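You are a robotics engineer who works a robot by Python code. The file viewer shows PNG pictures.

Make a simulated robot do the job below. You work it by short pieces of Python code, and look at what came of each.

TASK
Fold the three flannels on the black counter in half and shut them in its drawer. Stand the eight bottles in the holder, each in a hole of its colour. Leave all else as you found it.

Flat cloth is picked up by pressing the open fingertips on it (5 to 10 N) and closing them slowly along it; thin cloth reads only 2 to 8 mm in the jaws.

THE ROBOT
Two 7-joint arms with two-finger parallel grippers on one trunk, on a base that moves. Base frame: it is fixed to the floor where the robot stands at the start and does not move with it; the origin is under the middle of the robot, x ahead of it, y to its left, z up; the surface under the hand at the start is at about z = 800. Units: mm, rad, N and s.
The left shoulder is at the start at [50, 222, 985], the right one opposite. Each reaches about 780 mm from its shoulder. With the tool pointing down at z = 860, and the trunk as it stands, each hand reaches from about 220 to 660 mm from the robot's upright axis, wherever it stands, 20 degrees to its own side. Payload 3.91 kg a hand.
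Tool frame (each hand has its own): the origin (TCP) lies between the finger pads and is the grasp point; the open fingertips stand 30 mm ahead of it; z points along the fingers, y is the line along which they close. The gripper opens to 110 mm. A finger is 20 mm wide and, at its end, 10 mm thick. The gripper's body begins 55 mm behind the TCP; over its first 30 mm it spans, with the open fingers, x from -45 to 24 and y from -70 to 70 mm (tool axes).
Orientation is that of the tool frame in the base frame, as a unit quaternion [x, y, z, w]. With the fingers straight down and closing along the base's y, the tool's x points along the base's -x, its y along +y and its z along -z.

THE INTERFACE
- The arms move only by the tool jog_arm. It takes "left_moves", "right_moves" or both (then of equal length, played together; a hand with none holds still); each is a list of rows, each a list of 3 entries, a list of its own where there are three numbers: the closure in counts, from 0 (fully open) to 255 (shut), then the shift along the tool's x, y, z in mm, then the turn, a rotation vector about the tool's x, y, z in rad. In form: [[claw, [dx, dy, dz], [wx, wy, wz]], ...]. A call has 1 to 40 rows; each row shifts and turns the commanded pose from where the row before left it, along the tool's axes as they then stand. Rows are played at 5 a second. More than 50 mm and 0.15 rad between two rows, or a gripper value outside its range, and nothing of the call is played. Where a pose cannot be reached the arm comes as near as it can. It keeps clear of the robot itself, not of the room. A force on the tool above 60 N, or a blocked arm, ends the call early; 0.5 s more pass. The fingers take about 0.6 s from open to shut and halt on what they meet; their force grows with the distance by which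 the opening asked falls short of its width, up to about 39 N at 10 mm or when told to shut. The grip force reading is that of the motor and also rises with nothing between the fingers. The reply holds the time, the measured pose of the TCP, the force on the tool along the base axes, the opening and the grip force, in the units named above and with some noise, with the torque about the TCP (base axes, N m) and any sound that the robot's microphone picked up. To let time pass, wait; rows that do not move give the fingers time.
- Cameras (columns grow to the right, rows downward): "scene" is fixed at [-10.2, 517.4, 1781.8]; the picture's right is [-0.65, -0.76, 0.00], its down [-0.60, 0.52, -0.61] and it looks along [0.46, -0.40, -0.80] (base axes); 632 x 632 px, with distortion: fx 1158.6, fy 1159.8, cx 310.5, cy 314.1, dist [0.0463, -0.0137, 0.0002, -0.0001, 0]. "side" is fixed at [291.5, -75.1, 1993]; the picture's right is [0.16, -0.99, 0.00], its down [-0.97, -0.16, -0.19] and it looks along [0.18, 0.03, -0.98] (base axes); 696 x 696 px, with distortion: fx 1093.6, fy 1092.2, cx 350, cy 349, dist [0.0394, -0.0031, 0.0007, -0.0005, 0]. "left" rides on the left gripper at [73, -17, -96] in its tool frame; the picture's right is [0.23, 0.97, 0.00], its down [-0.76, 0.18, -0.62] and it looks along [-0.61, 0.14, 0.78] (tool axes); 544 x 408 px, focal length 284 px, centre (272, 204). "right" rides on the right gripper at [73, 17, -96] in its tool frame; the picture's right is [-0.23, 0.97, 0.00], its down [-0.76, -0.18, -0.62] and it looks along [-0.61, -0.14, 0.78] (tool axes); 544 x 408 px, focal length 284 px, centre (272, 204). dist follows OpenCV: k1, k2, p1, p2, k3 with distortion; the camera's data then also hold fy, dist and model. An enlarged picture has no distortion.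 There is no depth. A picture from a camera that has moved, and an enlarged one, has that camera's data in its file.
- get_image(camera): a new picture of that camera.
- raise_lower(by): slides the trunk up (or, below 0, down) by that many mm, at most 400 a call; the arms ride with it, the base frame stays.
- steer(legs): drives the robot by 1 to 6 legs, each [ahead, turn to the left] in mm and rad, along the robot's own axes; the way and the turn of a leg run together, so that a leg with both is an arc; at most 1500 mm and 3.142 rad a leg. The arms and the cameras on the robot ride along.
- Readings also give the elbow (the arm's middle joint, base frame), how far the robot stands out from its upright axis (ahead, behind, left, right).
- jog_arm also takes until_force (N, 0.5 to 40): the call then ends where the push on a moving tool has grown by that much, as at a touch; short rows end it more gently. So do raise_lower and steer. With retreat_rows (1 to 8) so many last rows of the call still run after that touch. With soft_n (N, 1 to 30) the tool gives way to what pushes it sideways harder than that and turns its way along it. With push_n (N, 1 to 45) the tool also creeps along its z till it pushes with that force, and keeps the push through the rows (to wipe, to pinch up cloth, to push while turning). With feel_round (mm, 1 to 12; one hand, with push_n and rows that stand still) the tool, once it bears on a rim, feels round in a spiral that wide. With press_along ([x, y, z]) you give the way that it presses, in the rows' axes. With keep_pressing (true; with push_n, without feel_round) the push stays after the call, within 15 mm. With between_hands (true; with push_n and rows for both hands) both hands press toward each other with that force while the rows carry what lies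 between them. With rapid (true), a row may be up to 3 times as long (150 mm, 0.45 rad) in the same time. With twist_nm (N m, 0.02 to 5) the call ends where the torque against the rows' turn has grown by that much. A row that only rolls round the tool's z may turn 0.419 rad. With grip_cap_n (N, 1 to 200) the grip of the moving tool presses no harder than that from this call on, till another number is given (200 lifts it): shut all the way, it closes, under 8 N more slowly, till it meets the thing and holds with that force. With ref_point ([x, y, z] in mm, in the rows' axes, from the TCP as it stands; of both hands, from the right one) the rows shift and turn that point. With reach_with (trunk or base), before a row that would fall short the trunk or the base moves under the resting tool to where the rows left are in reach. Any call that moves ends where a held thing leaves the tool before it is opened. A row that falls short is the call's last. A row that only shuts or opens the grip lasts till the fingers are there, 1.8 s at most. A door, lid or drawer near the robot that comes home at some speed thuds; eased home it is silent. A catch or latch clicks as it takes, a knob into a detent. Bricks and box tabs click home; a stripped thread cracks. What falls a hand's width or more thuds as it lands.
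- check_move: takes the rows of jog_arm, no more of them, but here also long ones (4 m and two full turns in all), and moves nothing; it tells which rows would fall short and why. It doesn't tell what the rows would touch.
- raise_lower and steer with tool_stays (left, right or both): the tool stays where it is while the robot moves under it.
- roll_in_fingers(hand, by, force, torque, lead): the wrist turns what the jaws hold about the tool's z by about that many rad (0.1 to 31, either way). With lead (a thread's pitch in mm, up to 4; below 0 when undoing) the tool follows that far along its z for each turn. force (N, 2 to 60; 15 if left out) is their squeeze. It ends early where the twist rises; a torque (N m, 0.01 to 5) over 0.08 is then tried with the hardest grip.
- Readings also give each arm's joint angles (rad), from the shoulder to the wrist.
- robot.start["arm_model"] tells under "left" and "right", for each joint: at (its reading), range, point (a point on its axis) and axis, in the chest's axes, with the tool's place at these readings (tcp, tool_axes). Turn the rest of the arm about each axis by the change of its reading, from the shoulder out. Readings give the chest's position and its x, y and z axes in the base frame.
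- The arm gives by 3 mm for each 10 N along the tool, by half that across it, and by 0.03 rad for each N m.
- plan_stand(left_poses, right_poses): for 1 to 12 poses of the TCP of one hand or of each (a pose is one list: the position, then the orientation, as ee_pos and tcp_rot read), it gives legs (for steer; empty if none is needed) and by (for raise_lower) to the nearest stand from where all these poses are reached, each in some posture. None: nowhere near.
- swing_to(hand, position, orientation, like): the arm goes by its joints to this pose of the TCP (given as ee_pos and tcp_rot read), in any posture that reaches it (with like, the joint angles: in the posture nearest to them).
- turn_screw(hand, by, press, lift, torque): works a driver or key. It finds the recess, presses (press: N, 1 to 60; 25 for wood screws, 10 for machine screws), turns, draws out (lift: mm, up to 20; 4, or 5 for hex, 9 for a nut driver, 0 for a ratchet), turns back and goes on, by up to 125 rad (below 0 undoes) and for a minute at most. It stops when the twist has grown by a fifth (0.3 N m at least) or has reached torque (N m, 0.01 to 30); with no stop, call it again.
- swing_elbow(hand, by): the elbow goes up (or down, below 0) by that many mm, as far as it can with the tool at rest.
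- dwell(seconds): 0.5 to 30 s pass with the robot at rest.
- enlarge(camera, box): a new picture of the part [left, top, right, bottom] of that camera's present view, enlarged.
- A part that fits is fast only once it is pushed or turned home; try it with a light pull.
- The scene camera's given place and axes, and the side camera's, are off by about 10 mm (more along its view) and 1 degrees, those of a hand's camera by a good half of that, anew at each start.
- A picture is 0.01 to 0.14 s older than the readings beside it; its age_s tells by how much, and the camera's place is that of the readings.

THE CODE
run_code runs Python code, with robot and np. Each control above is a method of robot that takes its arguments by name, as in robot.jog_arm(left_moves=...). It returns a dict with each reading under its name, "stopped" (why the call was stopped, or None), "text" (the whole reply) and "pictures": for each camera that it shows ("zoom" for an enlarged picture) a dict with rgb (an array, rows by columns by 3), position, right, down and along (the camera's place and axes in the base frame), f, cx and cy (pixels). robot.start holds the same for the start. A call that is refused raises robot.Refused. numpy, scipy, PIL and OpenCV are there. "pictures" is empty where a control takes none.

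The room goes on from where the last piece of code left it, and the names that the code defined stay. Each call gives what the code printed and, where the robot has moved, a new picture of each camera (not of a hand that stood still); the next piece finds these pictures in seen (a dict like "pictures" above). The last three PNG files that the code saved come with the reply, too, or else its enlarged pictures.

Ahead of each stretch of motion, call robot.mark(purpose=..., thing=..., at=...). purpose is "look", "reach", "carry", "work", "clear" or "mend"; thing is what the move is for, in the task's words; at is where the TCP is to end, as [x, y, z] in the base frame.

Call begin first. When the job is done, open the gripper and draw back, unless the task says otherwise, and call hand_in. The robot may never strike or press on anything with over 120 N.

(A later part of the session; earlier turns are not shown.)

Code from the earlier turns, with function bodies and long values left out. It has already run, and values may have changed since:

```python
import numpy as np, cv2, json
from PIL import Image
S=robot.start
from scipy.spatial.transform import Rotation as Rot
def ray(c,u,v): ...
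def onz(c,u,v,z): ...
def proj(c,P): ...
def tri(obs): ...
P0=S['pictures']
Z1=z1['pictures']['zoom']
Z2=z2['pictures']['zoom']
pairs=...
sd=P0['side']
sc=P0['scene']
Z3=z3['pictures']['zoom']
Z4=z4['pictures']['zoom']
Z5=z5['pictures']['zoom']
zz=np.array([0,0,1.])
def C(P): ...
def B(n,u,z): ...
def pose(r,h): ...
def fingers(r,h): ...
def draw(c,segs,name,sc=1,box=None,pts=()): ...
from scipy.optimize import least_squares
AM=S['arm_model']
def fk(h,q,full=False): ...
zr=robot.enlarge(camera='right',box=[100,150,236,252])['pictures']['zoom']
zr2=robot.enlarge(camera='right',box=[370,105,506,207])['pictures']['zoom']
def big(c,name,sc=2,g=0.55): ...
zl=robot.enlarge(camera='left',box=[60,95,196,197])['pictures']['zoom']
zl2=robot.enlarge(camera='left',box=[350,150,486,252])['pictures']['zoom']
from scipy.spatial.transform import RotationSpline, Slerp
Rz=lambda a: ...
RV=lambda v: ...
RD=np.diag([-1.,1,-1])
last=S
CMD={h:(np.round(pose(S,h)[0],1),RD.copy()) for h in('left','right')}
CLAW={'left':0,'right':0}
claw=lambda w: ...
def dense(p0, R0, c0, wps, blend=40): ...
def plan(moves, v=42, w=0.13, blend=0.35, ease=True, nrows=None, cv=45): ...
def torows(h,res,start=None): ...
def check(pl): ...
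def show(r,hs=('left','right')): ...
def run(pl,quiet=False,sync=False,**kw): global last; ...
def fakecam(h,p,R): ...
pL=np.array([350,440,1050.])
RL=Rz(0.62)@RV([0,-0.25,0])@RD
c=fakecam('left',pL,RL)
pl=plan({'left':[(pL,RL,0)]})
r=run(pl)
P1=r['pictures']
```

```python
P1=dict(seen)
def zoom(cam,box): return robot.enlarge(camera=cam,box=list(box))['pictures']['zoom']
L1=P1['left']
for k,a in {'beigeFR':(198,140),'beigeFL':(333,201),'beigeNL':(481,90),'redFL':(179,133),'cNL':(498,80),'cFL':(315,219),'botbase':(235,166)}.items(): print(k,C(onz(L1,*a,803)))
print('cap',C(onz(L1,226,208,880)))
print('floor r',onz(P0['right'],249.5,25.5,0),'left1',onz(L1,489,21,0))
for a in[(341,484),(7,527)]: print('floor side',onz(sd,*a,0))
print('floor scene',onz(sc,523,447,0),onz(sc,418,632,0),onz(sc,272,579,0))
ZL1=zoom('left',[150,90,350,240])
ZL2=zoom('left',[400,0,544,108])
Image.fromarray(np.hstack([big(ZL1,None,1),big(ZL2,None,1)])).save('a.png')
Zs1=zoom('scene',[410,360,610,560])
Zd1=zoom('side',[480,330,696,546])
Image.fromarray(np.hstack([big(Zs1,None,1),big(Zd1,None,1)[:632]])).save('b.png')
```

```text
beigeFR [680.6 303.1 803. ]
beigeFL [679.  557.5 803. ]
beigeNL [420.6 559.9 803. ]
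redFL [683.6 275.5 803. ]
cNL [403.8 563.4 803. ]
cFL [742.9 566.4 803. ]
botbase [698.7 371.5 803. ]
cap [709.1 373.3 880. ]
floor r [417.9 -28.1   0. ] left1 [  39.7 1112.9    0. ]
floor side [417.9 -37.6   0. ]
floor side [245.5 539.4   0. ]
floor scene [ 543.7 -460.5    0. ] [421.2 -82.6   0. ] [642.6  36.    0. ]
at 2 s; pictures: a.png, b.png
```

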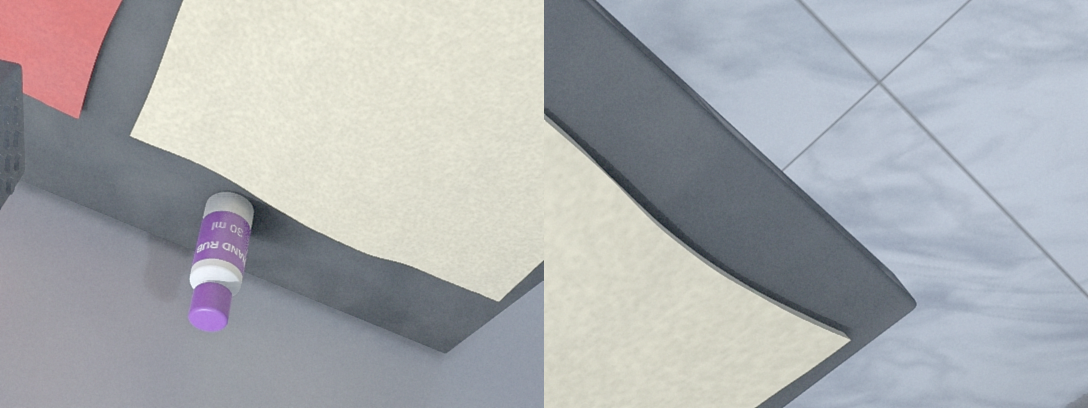

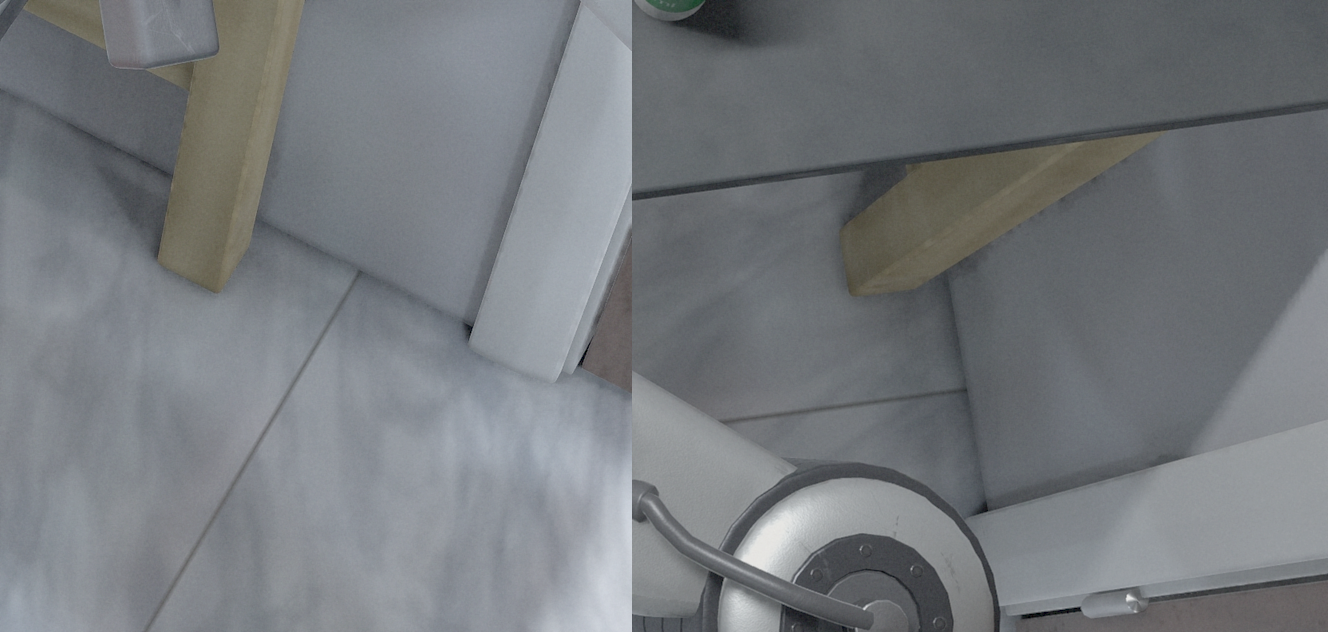

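```python
CAMS=['scene','side','left','right']
COR={k:np.zeros(6) for k in CAMS}
def fix(c,name,x=None):
    x=COR[name] if x is None else x
    Rc=np.array([c['right'],c['down'],c['along']],float).T
    U,_,Vt=np.linalg.svd(Rc);Rc=U@Vt
    Rn=Rc@RV(x[3:])
    return dict(c,position=np.array(c['position'])+Rc@x[:3],right=Rn[:,0],down=Rn[:,1],along=Rn[:,2])
OBS=[];KN=[];ZG={};LIN=[]
def ob(pid,*os_):
    for name,c,u,v,*s in os_: OBS.append((pid,name,c,u,v,s[0] if s else 1.))
def kn(P,name,c,u,v,s=1.): KN.append((np.array(P,float),name,c,u,v,s))
pr,Rr=pose(S,'right');pl_,Rl=pose(S,'left')
for (x,y),c,u,v in[((10,-55),zr,304,108),((-10,-55),zr,367,223),((10,55),zr2,133,94),((-10,55),zr2,125,240)]: kn(pr+Rr@[x*.97,y,29.8],'right',c,u,v,3)
for (x,y),c,u,v in[((10,-55),zl,393,74),((-10,-55),zl,397,231),((10,55),zl2,193,55),((-10,55),zl2,120,182)]: kn(pl_+Rl@[x*.97,y,29.8],'left',c,u,v,3)
R0c=P0['right'];L0c=P0['left']
ob('tileA',('right',R0c,249.5,25.5,.7),('side',sd,341,484));ZG['tileA']='floor'
ob('tileW',('scene',Zs1,360,272,2),('side',Zd1,336,388,2),('right',R0c,140,102,1.5));ZG['tileW']='floor'
ob('leg',('scene',Zs1,218,293,2),('side',Zd1,219,296,3),('right',R0c,165,112,1.5));ZG['leg']='floor'
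ob('tileB',('side',sd,7,527));ZG['tileB']='floor'
ob('tileC',('left',ZL2,335,82,2));ZG['tileC']='floor'
ob('redNR',('scene',Z3,349,220,2),('side',Z4,412,217,2),('right',Z5,435,187,2));ZG['redNR']='cloth'
ob('tealNL',('scene',Z3,376,158,2),('right',zr2,310,49,3));ZG['tealNL']='cloth'
ob('tealFL',('side',sd,160,194),('scene',sc,121,343));ZG['tealFL']='cloth'
ob('redFR',('side',sd,142,200),('scene',sc,113,358));ZG['redFR']='cloth'
for k,(a,b) in pairs.items():
    ob(k,('side',Z1,*a,1.5),('scene',Z2,*b,1.5))
    ZG[k]='cloth' if k.startswith('teal') else ('holder' if k[0]=='h' else 'cap')
ob('hR',('scene',Z3,422,255,6),('right',Z5,147,172,5));ZG['hR']='handle'
ob('hL',('scene',Z3,212,563,6),('side',Z4,207,288,6),('left',L0c,95,41,4));ZG['hL']='handle'
ob('tealNR',('side',sd,404,386));ZG['tealNR']='cloth'
ob('redNL',('left',L0c,310.5,86));ZG['redNL']='cloth'
ob('beigeNR',('left',L0c,349,71.5));ZG['beigeNR']='cloth'
for k,c,a in[('redFL',ZL1,(79,118)),('beigeFR',ZL1,(131,135)),('beigeFL',ZL1,(500,301)),('beigeNL',ZL2,(307,340))]: ob(k,('left',c,*a,2));ZG[k]='cloth'
ob('p2',('left',ZL1,208,320,2));ZG['p2']='cap'
# counter top front edge
for name,c,u,v,s in[('left',L0c,0,60,1.5),('left',L0c,543,12,1.5),('left',ZL2,45,0,5),('left',ZL2,355,285,5),('right',Z5,0,343,4),('right',Z5,543,32,4),('right',R0c,0,305,1.5),('scene',Z3,104,630,3),('scene',Z3,548,0,3),('side',Z4,0,303,3),('side',Zd1,0,191,3),('side',Zd1,696,103,3)]: LIN.append((name,c,u,v,s))
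PTS={}
def ba(verbose=True,extra=None):
    ids=sorted({o[0] for o in OBS});gs=['cloth','holder','cap','handle'];g0=dict(cloth=804,holder=831,cap=879,handle=722)
    X0=[]
    for i in ids:
        if i in PTS: X0.append(PTS[i]);continue
        os_=[(fix(c,n),u,v) for p,n,c,u,v,s in OBS if p==i]
        X0.append(tri(os_)[0] if len(os_)>1 else onz(*os_[0],g0.get(ZG.get(i),0)))
    x0=np.r_[np.concatenate([COR[k] for k in CAMS]),[g0[g] for g in gs],[.2988,414,800],np.ravel(X0)]
    def res(x,parts=False):
        cor={k:x[6*i:6*i+6] for i,k in enumerate(CAMS)};gz=dict(zip(gs,x[24:28]));gz['floor']=0
        t,ne,zt=x[28:31];X=dict(zip(ids,x[31:].reshape(-1,3)));r=[];lab=[];cache={}
        def F(c,n):
            if id(c) not in cache: cache[id(c)]=fix(c,n,cor[n])
            return cache[id(c)]
        for k in CAMS:
            sp,sr=(7,.011) if k in('scene','side') else (4.5,.006)
            r+=list(cor[k][:2]/sp)+[cor[k][2]/sp/1.5]+list(cor[k][3:]/sr);lab+=['prior'+k]*6
        for p,n,c,u,v,s in OBS: r+=list((proj(F(c,n),X[p])-[u,v])/s);lab+=[p+n]*2
        for P,n,c,u,v,s in KN: r+=list((proj(F(c,n),P)-[u,v])/s);lab+=['kn'+n]*2
        for i in ids:
            if i in ZG: r.append((X[i][2]-gz[ZG[i]])/(1. if ZG[i] in('cloth','floor') else .3));lab.append('z'+i)
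        n_=np.array([np.cos(t),np.sin(t),0]);u_=np.array([-np.sin(t),np.cos(t),0])
        for n,c,u,v,s in LIN:
            cc=F(c,n);o,d=ray(cc,u,v);m=np.cross(u_,ne*n_+zt*zz-o);r.append(m@d/np.linalg.norm(m)*cc['f']/s);lab.append('lin'+n)
        r+=[(gz['cloth']-zt-4.5)/2,(zt-ZT[0])/ZT[1]];lab+=['cz','zt']
        r+=list((X['tileB']-X['tileA']-600*u_)[:2]/4)+list((X['tileC']-X['tileB']-600*u_)[:2]/6);lab+=['tile']*4
        if extra: e=extra(X,gz,cor);r+=list(e);lab+=['extra']*len(e)
        return (np.array(r),lab) if parts else np.array(r)
    so=least_squares(res,x0,x_scale='jac',loss='soft_l1',f_scale=1.5);x=so.x
    for i,k in enumerate(CAMS): COR[k]=x[6*i:6*i+6].copy()
    PTS.update(dict(zip(ids,x[31:].reshape(-1,3))))
    if verbose:
        r,lab=res(x,True);print('rms',np.sqrt(np.mean(r**2)).round(2),[(l,round(float(a),1)) for a,l in zip(r,lab) if abs(a)>1.8])
        for k in CAMS: print(k,COR[k][:3],np.round(np.degrees(COR[k][3:]),2).tolist())
        print('z',x[24:28],'theta %.4f'%x[28],x[29:31])
    return x
ZT=[800,3]
x=ba()
for k,p in PTS.items(): print(k,C(p))
```

```text
rms 0.51 [('linright', 5.4)]
scene [ 5.2  1.9 -4. ] [0.01, -0.15, 0.17]
side [-0.9 -0.3  5.5] [-0.23, -0.05, 0.01]
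left [-3.1  1.  11. ] [-0.07, -0.44, 0.1]
right [-7.1 -2.5  3.8] [0.22, -0.21, 0.1]
z [805.2 836.  884.  713.9] theta 0.2959 [414.3 799.4]
b1 [ 500.7 -454.7  884. ]
beigeFL [683.2 550.5 805.2]
beigeFR [684.3 301.6 805.2]
beigeNL [432.1 553.7 805.2]
beigeNR [431.4 303.4 805.2]
g1 [ 704.2 -233.8  884. ]
g2 [ 485.1 -344.1  884. ]
hFL [ 691.2 -273.3  836.1]
hFR [ 690.1 -501.   836. ]
hL [420.5 141.  713.9]
hNL [ 582.5 -272.8  836. ]
hNR [ 581.9 -500.4  836. ]
hR [422.  -10.4 713.9]
h_g_far [ 662.7 -303.3  836. ]
h_g_near [ 610.8 -303.4  836. ]
h_p_far [ 662.2 -470.1  836. ]
h_p_near [ 610.7 -470.3  836.1]
leg [ 444.  -544.7    0.1]
o1 [ 577.1 -538.9  884. ]
o2 [ 516.3 -276.6  884. ]
p1 [ 655.5 -541.6  884. ]
p2 [707.1 369.1 884. ]
redFL [688.5 274.9 805.2]
redFR [676.9  23.9 805.1]
redNL [436.5 285.7 805.2]
redNR [426.6  35.1 804.8]
tealFL [681.6   3.7 804.9]
tealFR [ 679.6 -243.5  805.4]
tealNL [432.    9.3 806.1]
tealNR [ 428.  -238.3  805.2]
tileA [ 382.6 -155.5   -0. ]
tileB [386.4 445.3   0. ]
tileC [ 386.2 1047.5    0. ]
tileW [ 382.8 -599.9   -0.1]
at 2 s; pictures: none, as the robot has not moved
```

```python
th=0.296;nn=np.array([np.cos(th),np.sin(th),0]);uu=np.array([-np.sin(th),np.cos(th),0]);Mc=Rz(th)
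RP0=np.array([[0,1,0],[1,0,0],[0,0,-1.]]).T
def ORI(yaw=0,fwd=0,lat=0,base=RP0):
    # fwd: fingers lean to +n ; lat: fingers lean to +u
    return Mc@Rz(yaw)@RV([0,-fwd,0])@RV([lat,0,0])@base
def basepose(r=None):
    r=r or last;p=C(r['chest position']);a=r['chest axes'][0]
    return np.array([p[0],p[1],np.arctan2(a[1],a[0])-th])
def simlegs(b,legs):
    b=np.array(b,float)
    for d,a in legs:
        ch=d*(np.sinc(a/2/np.pi));b[:2]+=ch*np.array([np.cos(b[2]+a/2),np.sin(b[2]+a/2)]);b[2]+=a
    return b
def tobase(b,p,R,dz=0):
    # pose as it would be relative to the present stand, were the robot standing at b
    c=basepose();M=Rz(c[2]-b[2])
    return B(c[0],c[1],-dz)+M@(p-B(b[0],b[1],0)),M@R
def checkat(b,moves,dz=0):
    kw={}
    for h,m in moves.items():
        kw[h+'_moves']=torows(h,[(*tobase(b,p,R,dz),0) for p,R in m])
    return robot.check_move(**kw)['text']
print(basepose())
legs=[[-90,-0.72],[-70,0],[-100,0.92]]
b=simlegs(basepose(),legs);print(b.round(2).tolist())
RH=ORI(0.25,1.22)
print(checkat(b,{'right':[(B(330,45,800),ORI(0.25,1.0)),(B(408,65,718),RH),(B(300,65,718),RH),(B(180,65,718),RH),(B(150,60,780),RH),(B(300,-100,900),ORI()),(B(330,-100,900),ORI())]}))
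for b2 in[(0,155,-.25),(25,155,-.25),(50,155,-.25)]:
    print(b2,checkat(b2,{'right':[(B(500,-212,900),ORI()),(B(555,-212,830),ORI()),(B(400,-30,850),ORI()),(B(280,-30,720),ORI())],'left':[(B(500,-25,900),ORI()),(B(555,-25,830),ORI()),(B(400,157,850),ORI()),(B(280,157,720),ORI())]}))
```

```text
[ 0.   0.  -0.3]
[-188.64, 164.16, -0.1]
right hand would fall short: row 2, 3, 4, 5, 6 (row 2: joint 5 at its end (1 is at the shoulder); short by 90.0 mm and 0.175 rad; another posture of the arm reaches the last pose; with reach_with the robot looks for a place from which the rows are in reach)
(0, 155, -0.25) left hand would fall short: row 1, 2, 3, 4 (row 1: joint 2 at its end (1 is at the shoulder); short by 203.0 mm and 0.733 rad; another posture of the arm reaches the last pose; with reach_with the robot looks for a place from which the rows are in reach)
(25, 155, -0.25) left hand would fall short: row 1, 2, 3, 4 (row 1: joint 1, 2 at its end (1 is at the shoulder); short by 196.0 mm and 0.698 rad; another posture of the arm reaches the last pose; with reach_with the robot looks for a place from which the rows are in reach)
(50, 155, -0.25) left hand would fall short: row 1, 2, 3, 4 (row 1: joint 1, 2 at its end (1 is at the shoulder); short by 191.0 mm and 0.681 rad; another posture of the arm reaches the last pose; with reach_with the robot looks for a place from which the rows are in reach)
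at 2 s; pictures: scene, side
```

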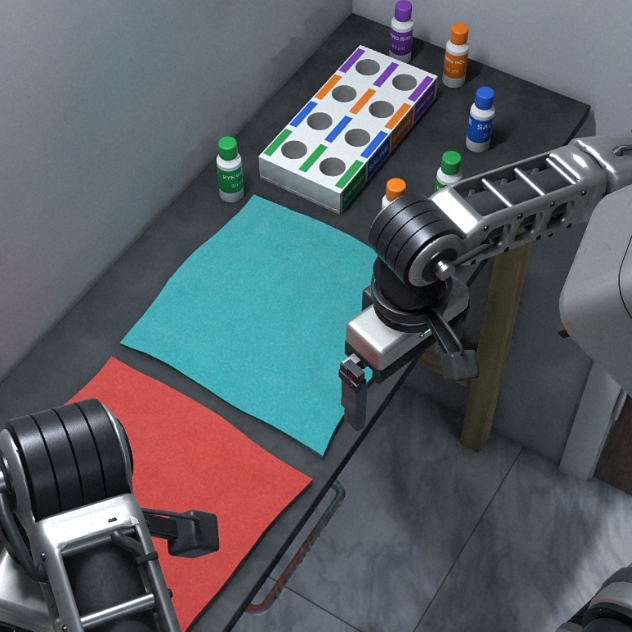

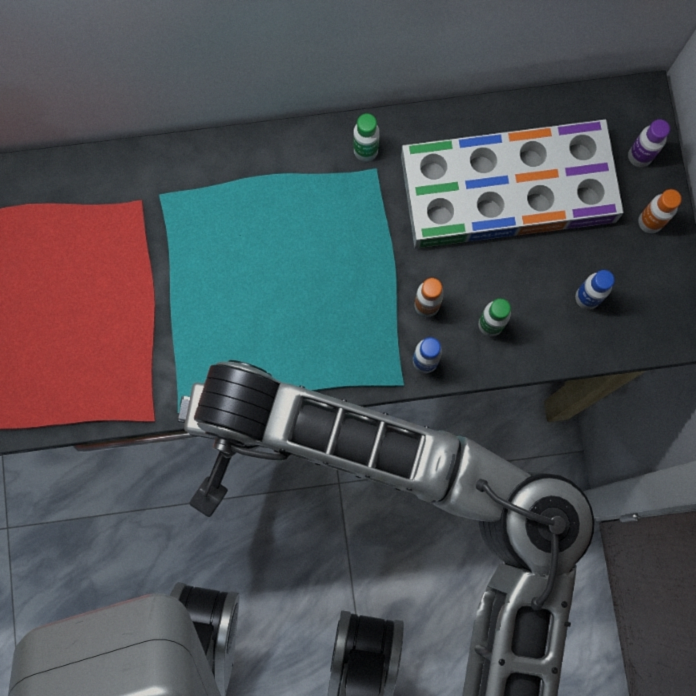

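```python
LIM=np.array(AM['left']['range'])
def chestT(b,cz=985): return B(b[0],b[1],cz),Rz(b[2]+th)
def ikc(h,p,R,q0,wc=0.0,iters=60,qn=None):
    # damped IK in the chest's axes with a null-space pull off the joint limits
    q=np.array(q0,float);mid=LIM.mean(1);half=(LIM[:,1]-LIM[:,0])/2
    for it in range(iters):
        P,Rt,pts,axs=fk(h,q,True)
        e=np.r_[(p-P)/300,Rot.from_matrix(R@Rt.T).as_rotvec()]
        J=np.vstack([np.cross(axs,P-pts).T/300,axs.T])
        Ji=J.T@np.linalg.inv(J@J.T+1e-3*np.eye(6))
        s=(q-mid)/half;g=-(s**5)/half*0.3*(it<iters-8)
        if qn is not None: g=g+wc*(qn-q)*(it<iters-8)
        dq=Ji@e+(np.eye(7)-Ji@J)@g
        m=np.abs(dq).max()
        if m>.25:dq*=.25/m
        q=np.clip(q+dq,LIM[:,0]+.01,LIM[:,1]-.01)
    P,Rt=fk(h,q)
    return q,np.linalg.norm(P-p),Rot.from_matrix(R@Rt.T).magnitude()
def ik(h,b,p,R,q0,cz=985,**k):
    o,M=chestT(b,cz);return ikc(h,M.T@(p-o),M.T@R,q0,**k)
def elbow(h,b,q,cz=985):
    o,M=chestT(b,cz);return C(o+M@fk(h,q,True)[2][3])
def follow(h,b,poses,q0,cz=985,pr=True,steps=6):
    q,e,a=ik(h,b,*poses[0],q0,cz);out=[q]
    def P(i,q,e,a):
        if pr:print(h,C(poses[i][0]),np.round(q,2).tolist(),'err %.1f %.3f'%(e,a),'marg %.2f'%np.minimum(q-LIM[:,0],LIM[:,1]-q).min(),'el',elbow(h,b,q,cz))
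    P(0,q,e,a)
    for i in range(1,len(poses)):
        sl=Slerp([0,1],Rot.from_matrix([poses[i-1][1],poses[i][1]]))
        for s in np.linspace(0,1,steps+1)[1:]:
            q,e,a=ik(h,b,poses[i-1][0]*(1-s)+poses[i][0]*s,sl(s).as_matrix(),q,cz,iters=16)
        P(i,q,e,a);out.append(q)
    return out
RPo=np.array([[0,-1,0],[-1,0,0],[0,0,-1.]]).T   # camera toward -u
for cz in(985,1085):
  print('cz',cz)
  b2=(25,155,-.25)
  follow('left',b2,[(B(500,-25,900),ORI()),(B(555,-25,830),ORI()),(B(450,100,960),ORI()),(B(400,157,850),ORI()),(B(280,157,720),ORI()),(B(555,250,830),ORI())],[1.4,.4,-.5,.8,.5,-1.7,-1.5],cz)
  for bs,j7 in((RP0,1.5),(RPo,-1.5)):
    O=ORI(base=bs)
    follow('right',b2,[(B(500,-212,900),O),(B(555,-212,830),O),(B(450,-100,960),O),(B(400,-30,850),O),(B(280,-30,720),O),(B(555,60,830),O)],[1.4,.4,-.5,.8,.5,-1.7,j7],cz)
```

```text
cz 985
left [500. -25. 900.] [1.8, -0.09, -1.57, 0.91, 1.76, -1.69, -0.31] err 0.0 0.000 marg 0.31 el [ 394.7  241.  1051.3]
left [555. -25. 830.] [1.65, -0.21, -1.62, 0.55, 1.67, -1.61, -0.56] err 0.0 0.000 marg 0.19 el [ 385.5  208.4 1007.6]
left [450. 100. 960.] [2.05, 0.37, -1.65, 1.56, 2.01, -1.67, -0.12] err 0.0 0.000 marg 0.34 el [ 396.6  381.4 1113.5]
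left [400. 157. 850.] [1.91, 0.6, -1.75, 2.03, 1.83, -1.46, 0.07] err 0.0 0.000 marg 0.48 el [ 401.9  444.4 1066.9]
left [280. 157. 720.] [1.58, 0.44, -1.9, 2.35, 1.34, -1.34, 0.61] err 0.0 0.000 marg 0.16 el [424.1 397.  980.6]
left [555. 250. 830.] [1.75, 0.77, -1.72, 1.58, 1.7, -1.55, -0.52] err 0.0 0.000 marg 0.46 el [ 393.5  489.3 1022.9]
right [ 500. -212.  900.] [1.81, 0.6, -1.64, 1.16, 1.73, -1.71, 1.88] err 0.0 0.000 marg 0.29 el [ 223.1 -281.  1045.9]
right [ 555. -212.  830.] [1.68, 0.39, -1.68, 0.8, 1.69, -1.59, 1.72] err 0.0 0.000 marg 0.42 el [ 267.3 -234.9 1012.5]
right [ 450. -100.  960.] [2.06, 0.53, -1.74, 1.46, 1.98, -1.7, 2.24] err 0.0 0.000 marg 0.31 el [ 214.8 -261.7 1106.2]
right [400. -30. 850.] [1.93, 0.52, -1.83, 1.83, 1.86, -1.43, 2.58] err 0.0 0.000 marg 0.42 el [ 231.  -261.3 1075.8]
right [280. -30. 720.] [1.54, 0.7, -1.84, 2.3, 1.35, -1.37, 2.95] err 0.0 0.000 marg 0.05 el [ 207.9 -302.7  971.4]
right [555.  60. 830.] [1.68, -0.09, -1.66, 0.81, 1.72, -1.58, 2.22] err 0.0 0.000 marg 0.31 el [ 314.   -99.  1015.5]
right [ 500. -212.  900.] [1.82, 0.6, -1.64, 1.16, 1.73, -1.71, -1.26] err 0.0 0.000 marg 0.29 el [ 223.  -281.  1046.1]
right [ 555. -212.  830.] [1.67, 0.39, -1.68, 0.8, 1.68, -1.59, -1.42] err 0.0 0.000 marg 0.42 el [ 267.2 -235.1 1012.1]
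right [ 450. -100.  960.] [2.04, 0.54, -1.72, 1.46, 1.96, -1.71, -0.9] err 0.0 0.000 marg 0.30 el [ 216.2 -262.7 1102.4]
right [400. -30. 850.] [1.88, 0.53, -1.76, 1.83, 1.82, -1.47, -0.55] err 0.0 0.000 marg 0.53 el [ 233.1 -264.6 1062.9]
right [280. -30. 720.] [1.56, 0.69, -1.87, 2.3, 1.36, -1.35, -0.19] err 0.0 0.000 marg 0.21 el [ 209.  -302.   976.3]
right [555.  60. 830.] [1.68, -0.09, -1.65, 0.81, 1.71, -1.58, -0.92] err 0.0 0.000 marg 0.31 el [ 314.1  -99.3 1014.8]
cz 1085
left [500. -25. 900.] [1.55, -0.06, -1.51, 1.0, 1.52, -1.61, -0.26] err 0.0 0.000 marg 0.34 el [ 405.5  247.6 1080.2]
left [555. -25. 830.] [1.44, -0.23, -1.57, 0.51, 1.49, -1.48, -0.58] err 0.0 0.000 marg 0.17 el [ 381.1  203.6 1048.8]
left [450. 100. 960.] [1.8, 0.41, -1.65, 1.7, 1.79, -1.56, -0.04] err 0.0 0.000 marg 0.45 el [ 418.4  387.  1148.5]
left [400. 157. 850.] [1.63, 0.59, -1.8, 2.04, 1.53, -1.37, 0.12] err 0.0 0.000 marg 0.47 el [ 415.   439.6 1096.9]
left [280. 157. 720.] [1.2, 0.47, -1.92, 2.18, 0.99, -1.37, 0.51] err 0.0 0.000 marg 0.33 el [402.1 409.5 978.2]
left [555. 250. 830.] [1.47, 0.77, -1.64, 1.56, 1.5, -1.43, -0.52] err 0.0 0.000 marg 0.57 el [ 396.   487.5 1060.6]
right [ 500. -212.  900.] [1.5, 0.63, -1.42, 1.23, 1.48, -1.65, 1.91] err 0.0 0.000 marg 0.36 el [ 222.7 -289.5 1069. ]
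right [ 555. -212.  830.] [1.45, 0.38, -1.55, 0.77, 1.51, -1.47, 1.71] err 0.0 0.000 marg 0.54 el [ 268.5 -231.6 1050.5]
right [ 450. -100.  960.] [1.79, 0.6, -1.67, 1.6, 1.75, -1.6, 2.32] err 0.0 0.000 marg 0.41 el [ 225.2 -280.8 1139.4]
right [400. -30. 850.] [1.62, 0.52, -1.78, 1.84, 1.57, -1.38, 2.63] err 0.0 0.000 marg 0.37 el [ 244.6 -267.  1095.1]
right [280. -30. 720.] [1.02, 0.7, -1.66, 2.14, 0.98, -1.44, 2.82] err 0.0 0.000 marg 0.19 el [ 173.5 -293.9  958.5]
right [555.  60. 830.] [1.41, -0.1, -1.5, 0.78, 1.4, -1.52, 2.21] err 0.0 0.000 marg 0.30 el [ 312.3  -95.2 1038.9]
right [ 500. -212.  900.] [1.51, 0.63, -1.45, 1.23, 1.49, -1.64, -1.23] err 0.0 0.000 marg 0.37 el [ 222.5 -289.9 1072.1]
right [ 555. -212.  830.] [1.45, 0.38, -1.56, 0.77, 1.52, -1.47, -1.43] err 0.0 0.000 marg 0.54 el [ 268.6 -231.7 1051.2]
right [ 450. -100.  960.] [1.78, 0.6, -1.66, 1.6, 1.75, -1.6, -0.82] err 0.0 0.000 marg 0.41 el [ 225.3 -281.1 1137.7]
right [400. -30. 850.] [1.61, 0.53, -1.77, 1.84, 1.56, -1.39, -0.51] err 0.0 0.000 marg 0.62 el [ 244.1 -267.6 1091.8]
right [280. -30. 720.] [1.2, 0.67, -1.85, 2.14, 1.04, -1.32, -0.25] err 0.0 0.000 marg 0.38 el [ 195.4 -293.9  991.5]
right [555.  60. 830.] [1.45, -0.1, -1.6, 0.79, 1.49, -1.48, -0.93] err 0.0 0.000 marg 0.30 el [ 313.6  -96.  1048.7]
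at 2 s; pictures: none, as the robot has not moved
```

```python
print(b)
for yaw in(0,-.3):
  RH=ORI(yaw,1.22)
  back=-RH[:,2]
  qs=follow('left',b,[(B(408,65,718)+back*90,RH),(B(408,65,718),RH),(B(300,65,718),RH),(B(170,65,718),RH),(B(170,65,718)+back*45,RH),(B(150,90,800),ORI(yaw/2,.7)),(B(220,110,900),ORI())],[1.,.5,-1.2,1.3,.8,-.6,-.8])
qR=np.array(last['right_joint angles'])
b2=(25,155,-.25);O=ORI()
follow('right',basepose(),[CMD['right']],qR)
follow('right',b2,[(tobase(b2,*CMD['right'])[0]*0+B(420,95,873),Rz(.047)@RD),(B(500,-212,900),O),(B(555,-212,830),O),(B(450,-100,960),O),(B(400,-30,850),O),(B(280,-30,720),O),(B(555,60,830),O)],qR);
```

```text
[-188.6  164.2   -0.1]
left [323.5  65.  748.9] [0.71, -0.0, -1.21, 1.56, -0.51, -1.48, -0.28] err 0.0 0.000 marg 0.40 el [ 79.8 341.9 764.8]
left [408.  65. 718.] [0.85, -0.05, -1.22, 1.17, -0.42, -1.21, -0.15] err 0.0 0.000 marg 0.35 el [106.2 325.7 795.5]
left [300.  65. 718.] [0.66, 0.01, -1.28, 1.56, -0.56, -1.49, -0.2] err 0.0 0.000 marg 0.41 el [ 66.7 346.8 752.9]
left [170.  65. 718.] [0.2, -0.07, -1.25, 1.82, -1.01, -1.55, -0.41] err 0.0 0.000 marg 0.33 el [-58.1 335.7 696.2]
left [127.7  65.  733.5] [-0.03, -0.13, -1.22, 1.9, -1.21, -1.48, -0.52] err 0.0 0.000 marg 0.27 el [-124.2  323.1  692.4]
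left [150.  90. 800.] [0.18, -0.39, -0.95, 2.1, -0.76, -2.0, -1.0] err 1.0 0.004 marg 0.01 el [-70.4 246.8 722.6]
left [220. 110. 900.] [1.02, -0.39, -0.05, 1.67, -1.2, -2.0, -1.88] err 273.1 0.899 marg 0.01 el [115.5 243.1 859.4]
left [327.3  90.  748.9] [0.71, 0.25, -1.19, 1.77, -0.32, -1.18, -0.4] err 0.0 0.000 marg 0.66 el [ 83.7 418.2 768.1]
left [408.  65. 718.] [0.83, 0.12, -1.2, 1.33, -0.3, -0.92, -0.33] err 0.0 0.000 marg 0.52 el [107.  375.2 788.8]
left [300.  65. 718.] [0.65, 0.18, -1.26, 1.72, -0.44, -1.2, -0.33] err 0.0 0.000 marg 0.59 el [ 69.7 398.6 753.5]
left [170.  65. 718.] [0.3, 0.14, -1.31, 1.99, -0.76, -1.38, -0.46] err 0.0 0.000 marg 0.52 el [-22.6 394.  702.6]
left [129.6  77.5 733.5] [0.05, 0.11, -1.24, 2.12, -0.93, -1.32, -0.62] err 0.0 0.000 marg 0.39 el [-94.1 391.4 687.9]
left [150.  90. 800.] [0.21, -0.33, -0.94, 2.16, -0.62, -1.99, -1.07] err 0.0 0.000 marg 0.01 el [-59.8 261.8 717.5]
left [220. 110. 900.] [1.02, -0.39, -0.08, 1.66, -1.03, -2.0, -1.76] err 252.3 0.856 marg 0.01 el [114.4 242.6 858.1]
right [396.4 -75.7 873.1] [1.92, 0.11, -1.72, 1.55, -1.22, 1.48, -1.75] err 0.0 0.000 marg 0.51 el [ 248.  -322.5 1083.4]
right [420.  95. 873.] [1.92, 0.13, -1.72, 1.57, -1.22, 1.47, -1.74] err 0.0 0.000 marg 0.53 el [ 285.9 -159.8 1084.3]
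right [ 500. -212.  900.] [1.94, 0.58, -1.87, 1.16, -1.25, 1.61, -1.28] err 0.0 0.000 marg 0.40 el [ 218.9 -275.4 1072.9]
right [ 555. -212.  830.] [1.72, 0.39, -1.79, 0.8, -1.36, 1.55, -1.43] err 0.0 0.000 marg 0.46 el [ 267.1 -233.3 1022.2]
right [ 450. -100.  960.] [2.09, 0.53, -1.8, 1.46, -1.13, 1.66, -0.92] err 0.0 0.000 marg 0.34 el [ 211.8 -259.2 1114.7]
right [400. -30. 850.] [1.94, 0.52, -1.83, 1.83, -1.28, 1.42, -0.56] err 0.0 0.000 marg 0.58 el [ 230.9 -261.1 1076.4]
right [280. -30. 720.] [1.6, 0.68, -1.91, 2.3, -1.77, 1.32, -0.18] err 0.0 0.000 marg 0.21 el [ 211.6 -300.   985.6]
right [555.  60. 830.] [1.71, -0.1, -1.72, 0.81, -1.36, 1.55, -0.92] err 0.0 0.000 marg 0.30 el [ 313.4  -97.9 1022.3]
at 2 s; pictures: none, as the robot has not moved
```

```python
for yaw in(.3,.5,.7):
  for fw in(1.05,1.25):
    RH=ORI(yaw,fw);back=-RH[:,2]
    seq=[(B(408,65,718)+back*70,RH),(B(408,65,718),RH),(B(300,65,718),RH),(B(190,65,718),RH),(B(190,65,718)+back*40,RH),(B(170,20,800),ORI(yaw/2,.7)),(B(220,0,900),ORI())]
    print(yaw,fw,checkat(b,{'right':seq}))
RH=ORI(.5,1.1);back=-RH[:,2]
seq=[(B(215,110,873),Rz(.2)@RD),(B(408,65,718)+back*70,RH),(B(408,65,718),RH),(B(300,65,718),RH),(B(190,65,718),RH),(B(190,65,718)+back*40,RH),(B(170,20,800),ORI(.25,.7)),(B(220,0,900),ORI())]
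follow('right',b,seq,qR);
```

```text
0.3 1.05 right hand would fall short: row 1, 2, 3, 4, 5, 6 (row 1: joint 5 at its end (1 is at the shoulder); short by 4.0 mm and 0.035 rad; another posture of the arm reaches the last pose; with reach_with the robot looks for a place from which the rows are in reach)
0.3 1.25 right hand would fall short: row 1, 2, 3, 4, 5, 6 (row 1: joint 5 at its end (1 is at the shoulder); short by 35.0 mm and 0.262 rad; another posture of the arm reaches the last pose; with reach_with the robot looks for a place from which the rows are in reach)
0.5 1.05 right hand would fall short: row 4, 6, 7 (row 4: the arm would meet the robot's body; short by 3.0 mm and 0.0 rad; another posture of the arm reaches the last pose; with reach_with the robot looks for a place from which the rows are in reach)
0.5 1.25 right hand would fall short: row 6, 7 (row 6: the arm would meet the robot's body; short by 54.0 mm and 0.436 rad; another posture of the arm reaches the last pose; with reach_with the robot looks for a place from which the rows are in reach)
0.7 1.05 every row is in reach
0.7 1.25 right hand would fall short: row 6 (row 6: joint 4 at its end (1 is at the shoulder); short by 30.0 mm and 0.244 rad; another posture of the arm reaches the last pose; with reach_with the robot looks for a place from which the rows are in reach)
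right [215. 110. 873.] [1.92, 0.3, -1.73, 1.68, -1.24, 1.48, -1.8] err 0.0 0.000 marg 0.53 el [ 105.4 -156.4 1082.5]
right [353.3  35.1 749.8] [0.98, 0.74, -1.32, 1.8, -2.75, 0.59, -0.72] err 0.0 0.000 marg 0.11 el [  18.2 -265.3  859.4]
right [408.  65. 718.] [0.78, 0.44, -0.99, 1.48, -2.63, 0.58, -1.19] err 0.0 0.000 marg 0.24 el [  30.6 -192.1  796.2]
right [300.  65. 718.] [0.33, 0.45, -0.67, 1.94, -2.81, 0.81, -1.3] err 0.0 0.000 marg 0.05 el [ -68.5 -188.4  730.9]
right [190.  65. 718.] [-0.22, 0.19, -0.37, 2.3, -2.85, 0.94, -1.74] err 3.2 0.021 marg 0.01 el [-209.9 -106.3  694.3]
right [158.7  47.9 736.1] [-0.33, 0.19, -0.29, 2.45, -2.82, 0.99, -1.79] err 0.0 0.000 marg 0.04 el [-241.9 -105.9  701.5]
right [170.  20. 800.] [0.66, 0.68, -0.84, 2.5, -2.59, 1.72, -0.68] err 0.5 0.002 marg 0.01 el [ -19.  -251.4  803.1]
right [220.  -0. 900.] [1.85, 0.62, -1.58, 1.78, -1.31, 1.67, -0.5] err 0.0 0.000 marg 0.33 el [  66.7 -242.2 1055.7]
at 2 s; pictures: scene, side
```

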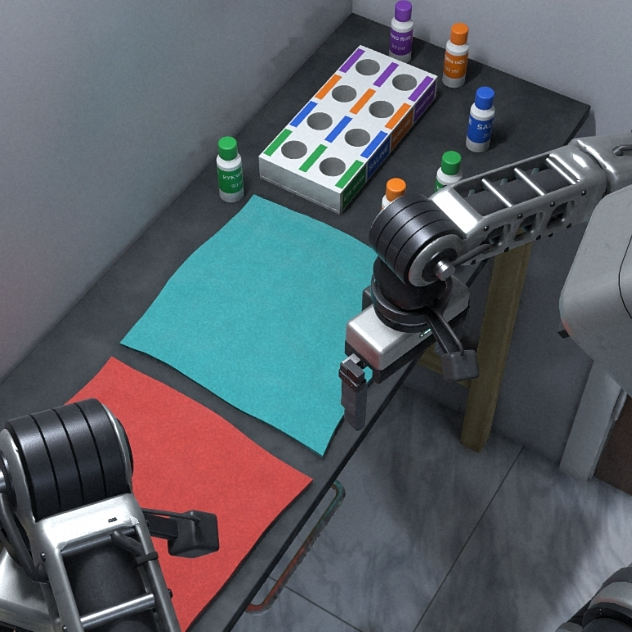

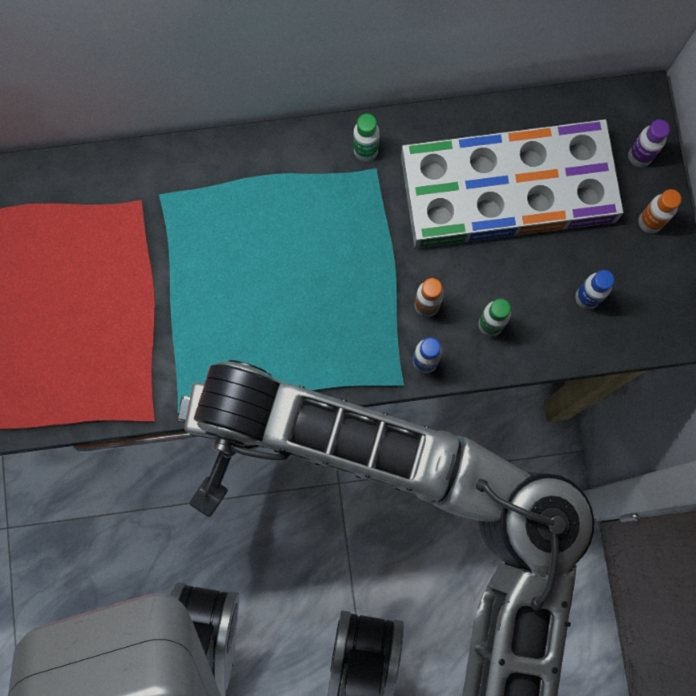

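```python
def resync(r):
    global last
    last=r
    for h in('left','right'): CMD[h]=pose(r,h)
def drive(legs,**k):
    global last
    b0=basepose();o0,M0=chestT(b0,last['chest position'][2])
    r=robot.steer(legs=[list(map(float,l)) for l in legs],**k);last=r
    o1,M1=chestT(basepose(r),r['chest position'][2])
    for h in CMD: CMD[h]=(o1+M1@M0.T@(CMD[h][0]-o0),M1@M0.T@CMD[h][1])
    show(r);print('base C',np.round(basepose(),3).tolist(),'planned',np.round(simlegs(b0,legs),3).tolist());return r
RH=ORI(-.3,1.22)
robot.mark(purpose='reach',thing='drawer handle',at=B(408,65,718).tolist())
r=drive(legs);print(r['text'])
```

```text
t 7.8 stopped None base [-228.2, 100.1, 0.216] out [450.0, 290.0, 550.0, 290.0] chest [-228.3, 101.2, 985.0]
left C [ 194.1  574.1 1050. ] err [-0.2 -0.7  0. ] rerr 0.004 F [-1.7 -0.2 -0.2] w 110.0 gf 0.1 q [0.112, 2.042, 0.36, 1.742, 1.943, -1.758, 0.897] el [ -99.1  641.8 1128. ]
right C [214.2 175.  873.1] err [-0.4 -0.2  0. ] rerr 0.000 F [-1.3 -0.9 -1.1] w 110.0 gf 0.1 q [1.607, 0.105, -1.358, 1.548, -1.538, 1.789, -1.689] el [ 139.8  -97.  1000. ]
base C [-188.852, 163.393, -0.078] planned [-188.636, 164.156, -0.096]
t: 7.8
left_ee_pos: [18.2, 605.8, 1050.0]
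left_tcp_rot: [-0.402, 0.907, 0.051, 0.115]
left_ft_force: [-1.6, -0.7, -0.2]
left_torque: [0.13, -0.16, 0.14]
left_gripper_width: 110.0
left_grasp_force: 0.1
left_joint angles: [0.112, 2.042, 0.36, 1.742, 1.943, -1.758, 0.897]
left_elbow: [-282.0, 585.0, 1128.0]
right_ee_pos: [153.8, 229.9, 873.1]
right_tcp_rot: [-0.109, 0.994, 0.0, 0.0]
right_ft_force: [-1.0, -1.2, -1.1]
right_torque: [0.3, -0.2, -0.08]
right_gripper_width: 110.0
right_grasp_force: 0.1
right_joint angles: [1.607, 0.105, -1.358, 1.548, -1.538, 1.789, -1.689]
right_elbow: [162.0, -52.0, 1000.0]
trunk travel left (down, up): [-227.0, 255.0]
robot x, y, heading: [-228.2, 100.1, 0.216]
stands out: [450.0, 290.0, 550.0, 290.0]
chest position: [-228.3, 101.2, 985.0]
chest axes: [[0.9763, 0.2165, 0.0], [-0.2165, 0.9763, 0.0], [0.0, 0.0, 1.0]]
at 8 s; pictures: scene, right, left, side
```

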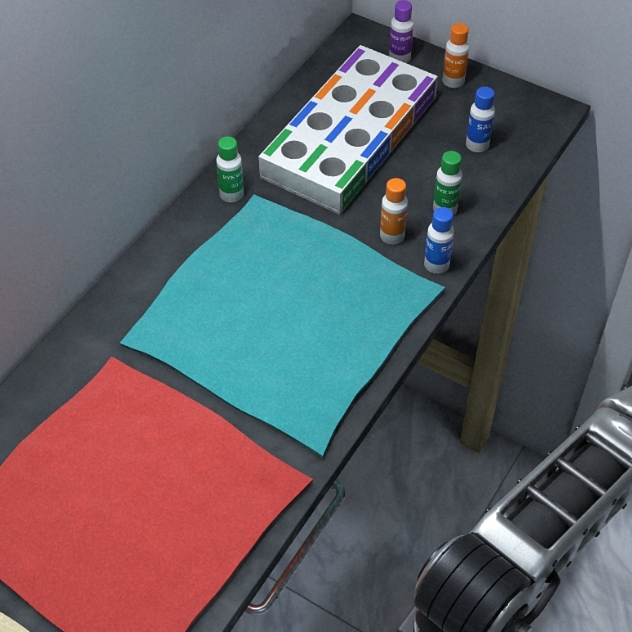

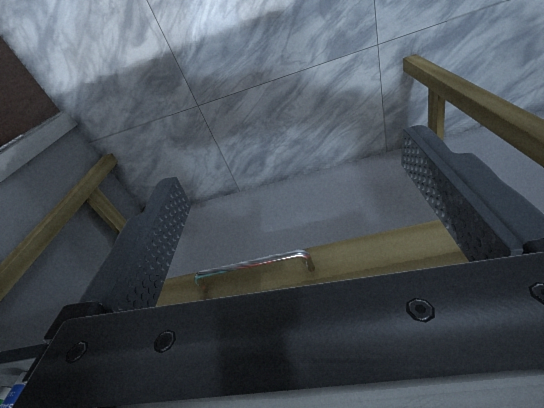

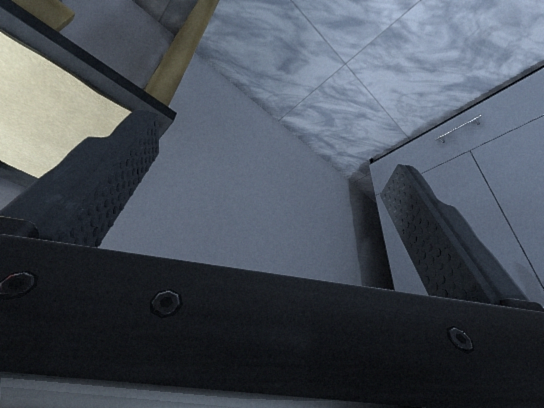

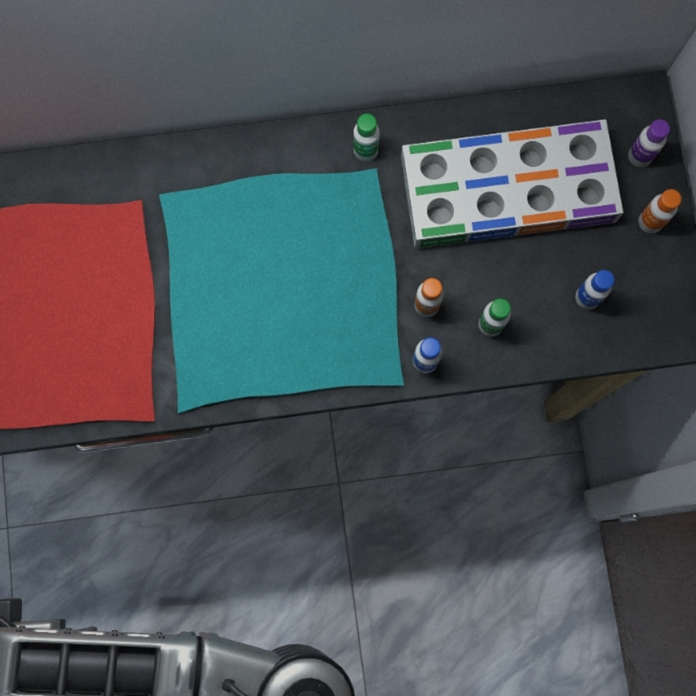

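```python
P2=dict(seen);r2=last
ZR2=zoom('right',[150,195,340,337]);ZR3=zoom('right',[300,20,544,203]);ZR4=zoom('right',[300,170,520,335]);ZR5=zoom('right',[30,60,250,225])
Image.fromarray(np.vstack([np.hstack([big(ZR2,None,1),big(ZR4,None,1)]),np.hstack([big(ZR3,None,1),big(ZR5,None,1)])])).save('a.png')
Zs2=zoom('scene',[220,440,380,600+0]);Zd2=zoom('side',[60,340,260,540])
Image.fromarray(np.hstack([big(Zs2,None,1),big(Zd2,None,1)[:632]])).save('b.png')
```

```text
at 8 s; pictures: a.png, b.png
```

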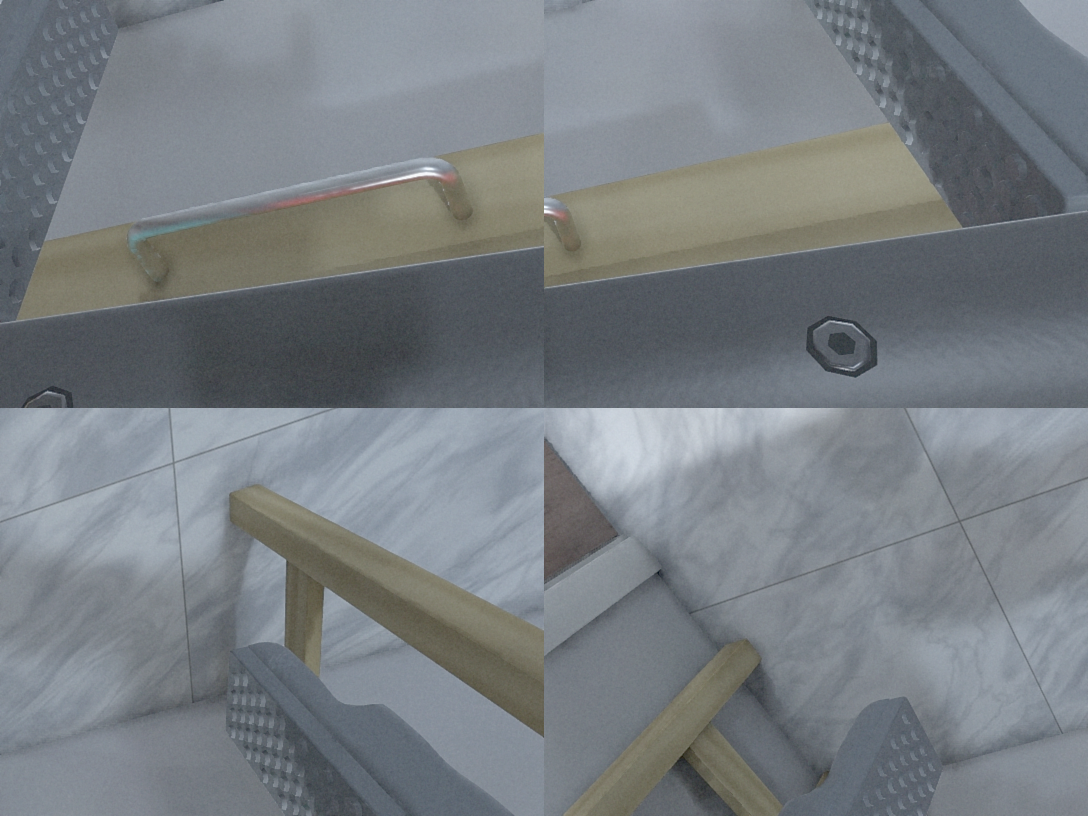

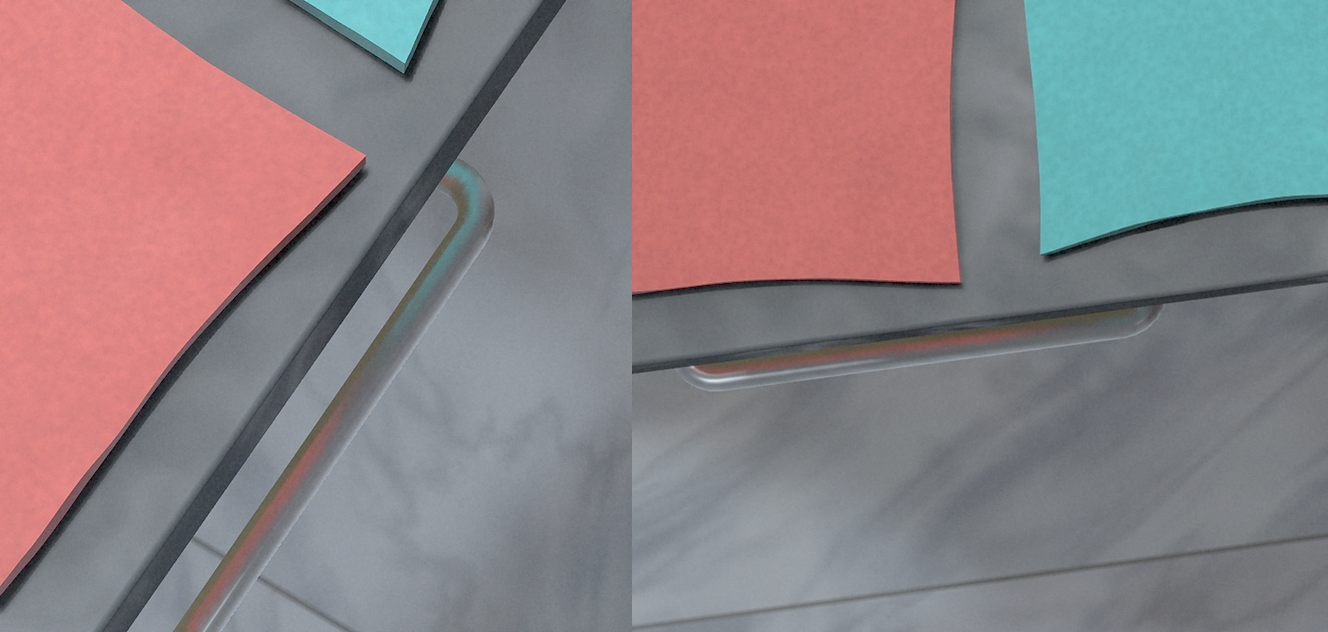

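```python
ob('tileB',('right',ZR3,174,463-408,1.5))
ob('tileA',('right',ZR5,960-544,521-408,1.5))
ob('tileW',('right',ZR5,690-544,613-408,2))
ob('tileC',('left',P2['left'],346,64,1))
ob('tealNL',('side',Zd2,1041-632,255,2))
ob('tealNR',('scene',P2['scene'],444,287))
ob('b2',('side',Z1,178,520,1.5),('scene',P2['scene'],443,213));ZG['b2']='cap'
ob('hR',('right',ZR2,140,233,5));ob('hL',('right',ZR2,443,168,5))
x=ba()
def F(c,n): return fix(c,n)
def lineu(obs):
    A=[];bb=[]
    for c,u,v in obs:
        o,d=ray(c,u,v);m=np.cross(uu,d);m/=np.linalg.norm(m);A.append([m@nn,m[2]]);bb.append(m@o)
    A=np.array(A);s=np.linalg.lstsq(A,bb,rcond=None)[0];return s,A@s-bb
print('bar',lineu([(F(ZR2,'right'),200,212),(F(ZR2,'right'),400,173),(F(Zs2,'scene'),356,400),(F(Zs2,'scene'),441,275),(F(Z5,'right'),300,85),(F(Zd2,'side'),268,348)]))
def onn(c,u,v,n):
    o,d=ray(c,u,v);return o+d*(n-o@nn)/(d@nn)
for zb in(714,718,722):
  print(zb,'posts',C(onz(F(ZR2,'right'),157,272,zb)),C(onz(F(ZR2,'right'),462,210,zb)))
print('bottom edge of front',lineu([(F(ZR2,'right'),50,240),(F(ZR2,'right'),540,134),(F(ZR4,'right'),340,123),(F(Z5,'right'),100,241),(F(Z5,'right'),400,89),(F(R0c,'right'),250,161)]))
print('line on front',C(onn(F(ZR4,'right'),100,263,455)),C(onn(F(ZR4,'right'),400,200,455)))
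for k in('hL','hR','b2','tealNL','tealNR'):print(k,C(PTS[k]))
```

```text
rms 0.51 [('linright', 5.5)]
scene [ 5.4  1.9 -5.7] [0.03, -0.17, 0.13]
side [-0.8 -0.9  4.4] [-0.23, -0.04, -0.0]
left [-3.2  1.1 11.1] [-0.05, -0.4, 0.1]
right [-7.2 -2.7  3.7] [0.13, -0.19, 0.11]
z [805.2 836.3 884.4 713.6] theta 0.2966 [414.5 799.2]
bar (array([420.4, 710.7]), array([-1.1,  0.6, -1.1, -0.9,  2.6, -0.1]))
714 posts [452.5 -14.2 714. ] [452.1 146.8 714. ]
718 posts [447.5 -10.9 718. ] [447.1 147.5 718. ]
722 posts [442.5  -7.6 722. ] [442.1 148.2 722. ]
bottom edge of front (array([459.1, 670.3]), array([ 0.3,  0.2, -0.4, -1.7,  1.1,  0.7]))
line on front [455.  182.4 734. ] [455.  329.3 730.9]
hL [420.3 143.  713.6]
hR [422.2  -9.1 713.5]
b2 [ 455.1 -264.8  884.4]
tealNL [431.8  10.5 806.3]
tealNR [ 430.2 -237.4  805.4]
at 8 s; pictures: none, as the robot has not moved
```

```python
def handpts(p,R,h,w=110):
    s=1 if h=='right' else -1
    L=[(x,y,z) for x in(-45,24) for y in(-70,70) for z in(-55,-85)]+[(x,y*(w/2+10),30) for x in(-10,10) for y in(-1,1)]+[(95,17*s+y,z) for y in(-22,22) for z in(-80,-125)]
    return np.array([C(p+R@l) for l in L])
def simswing(h,q1,b=None,n=11):
    b=basepose() if b is None else b;q0=np.array(last[h+'_joint angles']);o,M=chestT(b,last['chest position'][2])
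    for s in np.linspace(0,1,n):
        P,Rt,pts,_=fk(h,q0*(1-s)+q1*s,True);hp=handpts(o+M@P,M@Rt,h)
        print('%.1f'%s,C(o+M@P),'max n %.0f min z %.0f'%(hp[:,0].max(),hp[:,2].min()),'el',C(o+M@pts[3]),'wr',C(o+M@pts[5]))
bb=basepose();RH=ORI(-.3,1.22);HG=B(421,66,712)-RH[:,2]*10
pre=HG-RH[:,2]*110
q1,e,a=ik('left',bb,pre,RH,[.7,.25,-1.2,1.8,-.3,-1.2,-.4]);print(np.round(q1,2).tolist(),e,a,C(HG))
simswing('left',q1)
pl=plan({'right':[(B(300,-150,930),ORI(.15),claw(44))]});print(len(pl['right']),check(pl))
```

```text
[0.66, 0.26, -1.17, 1.84, -0.33, -1.2, -0.45] 5.159636299263208e-13 2.39735479452343e-16 [412.   68.8 715.4]
0.0 [ 194.2  574.  1049.9] max n 256 min z 1018 el [ -98.5  642.  1127.5] wr [ 153.5  550.  1234. ]
0.1 [212.2 625.  987.6] max n 271 min z 954 el [ -95.3  663.6 1076.8] wr [ 169.1  595.1 1170.2]
0.2 [229.1 653.5 916.7] max n 284 min z 879 el [ -87.   674.8 1023.6] wr [ 185.8  617.  1098.1]
0.3 [247.6 657.  844.1] max n 295 min z 802 el [-73.8 675.1 970.2] wr [ 203.2  614.2 1023.8]
0.4 [269.5 634.8 776.9] max n 303 min z 730 el [-56.3 664.5 919.2] wr [219.6 586.9 953.8]
0.5 [294.3 588.  721.3] max n 329 min z 670 el [-35.4 643.5 872.8] wr [232.3 537.6 893.7]
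0.6 [319.8 518.4 682.7] max n 366 min z 626 el [-12.4 613.  832.7] wr [238.3 470.8 847.6]
0.7 [341.5 429.  665.1] max n 401 min z 603 el [ 11.1 574.2 800.7] wr [234.5 392.2 817.7]
0.8 [352.6 324.5 671.2] max n 418 min z 604 el [ 33.5 528.7 777.5] wr [218.1 308.4 804.4]
0.9 [345.7 211.5 701.4] max n 407 min z 630 el [ 53.2 478.2 763.8] wr [187.6 226.2 805.8]
1.0 [313.3  99.3 753.2] max n 365 min z 682 el [ 68.4 424.6 759.4] wr [142.9 152.1 818.5]
12 every row is in reach
at 8 s; pictures: scene, side
```

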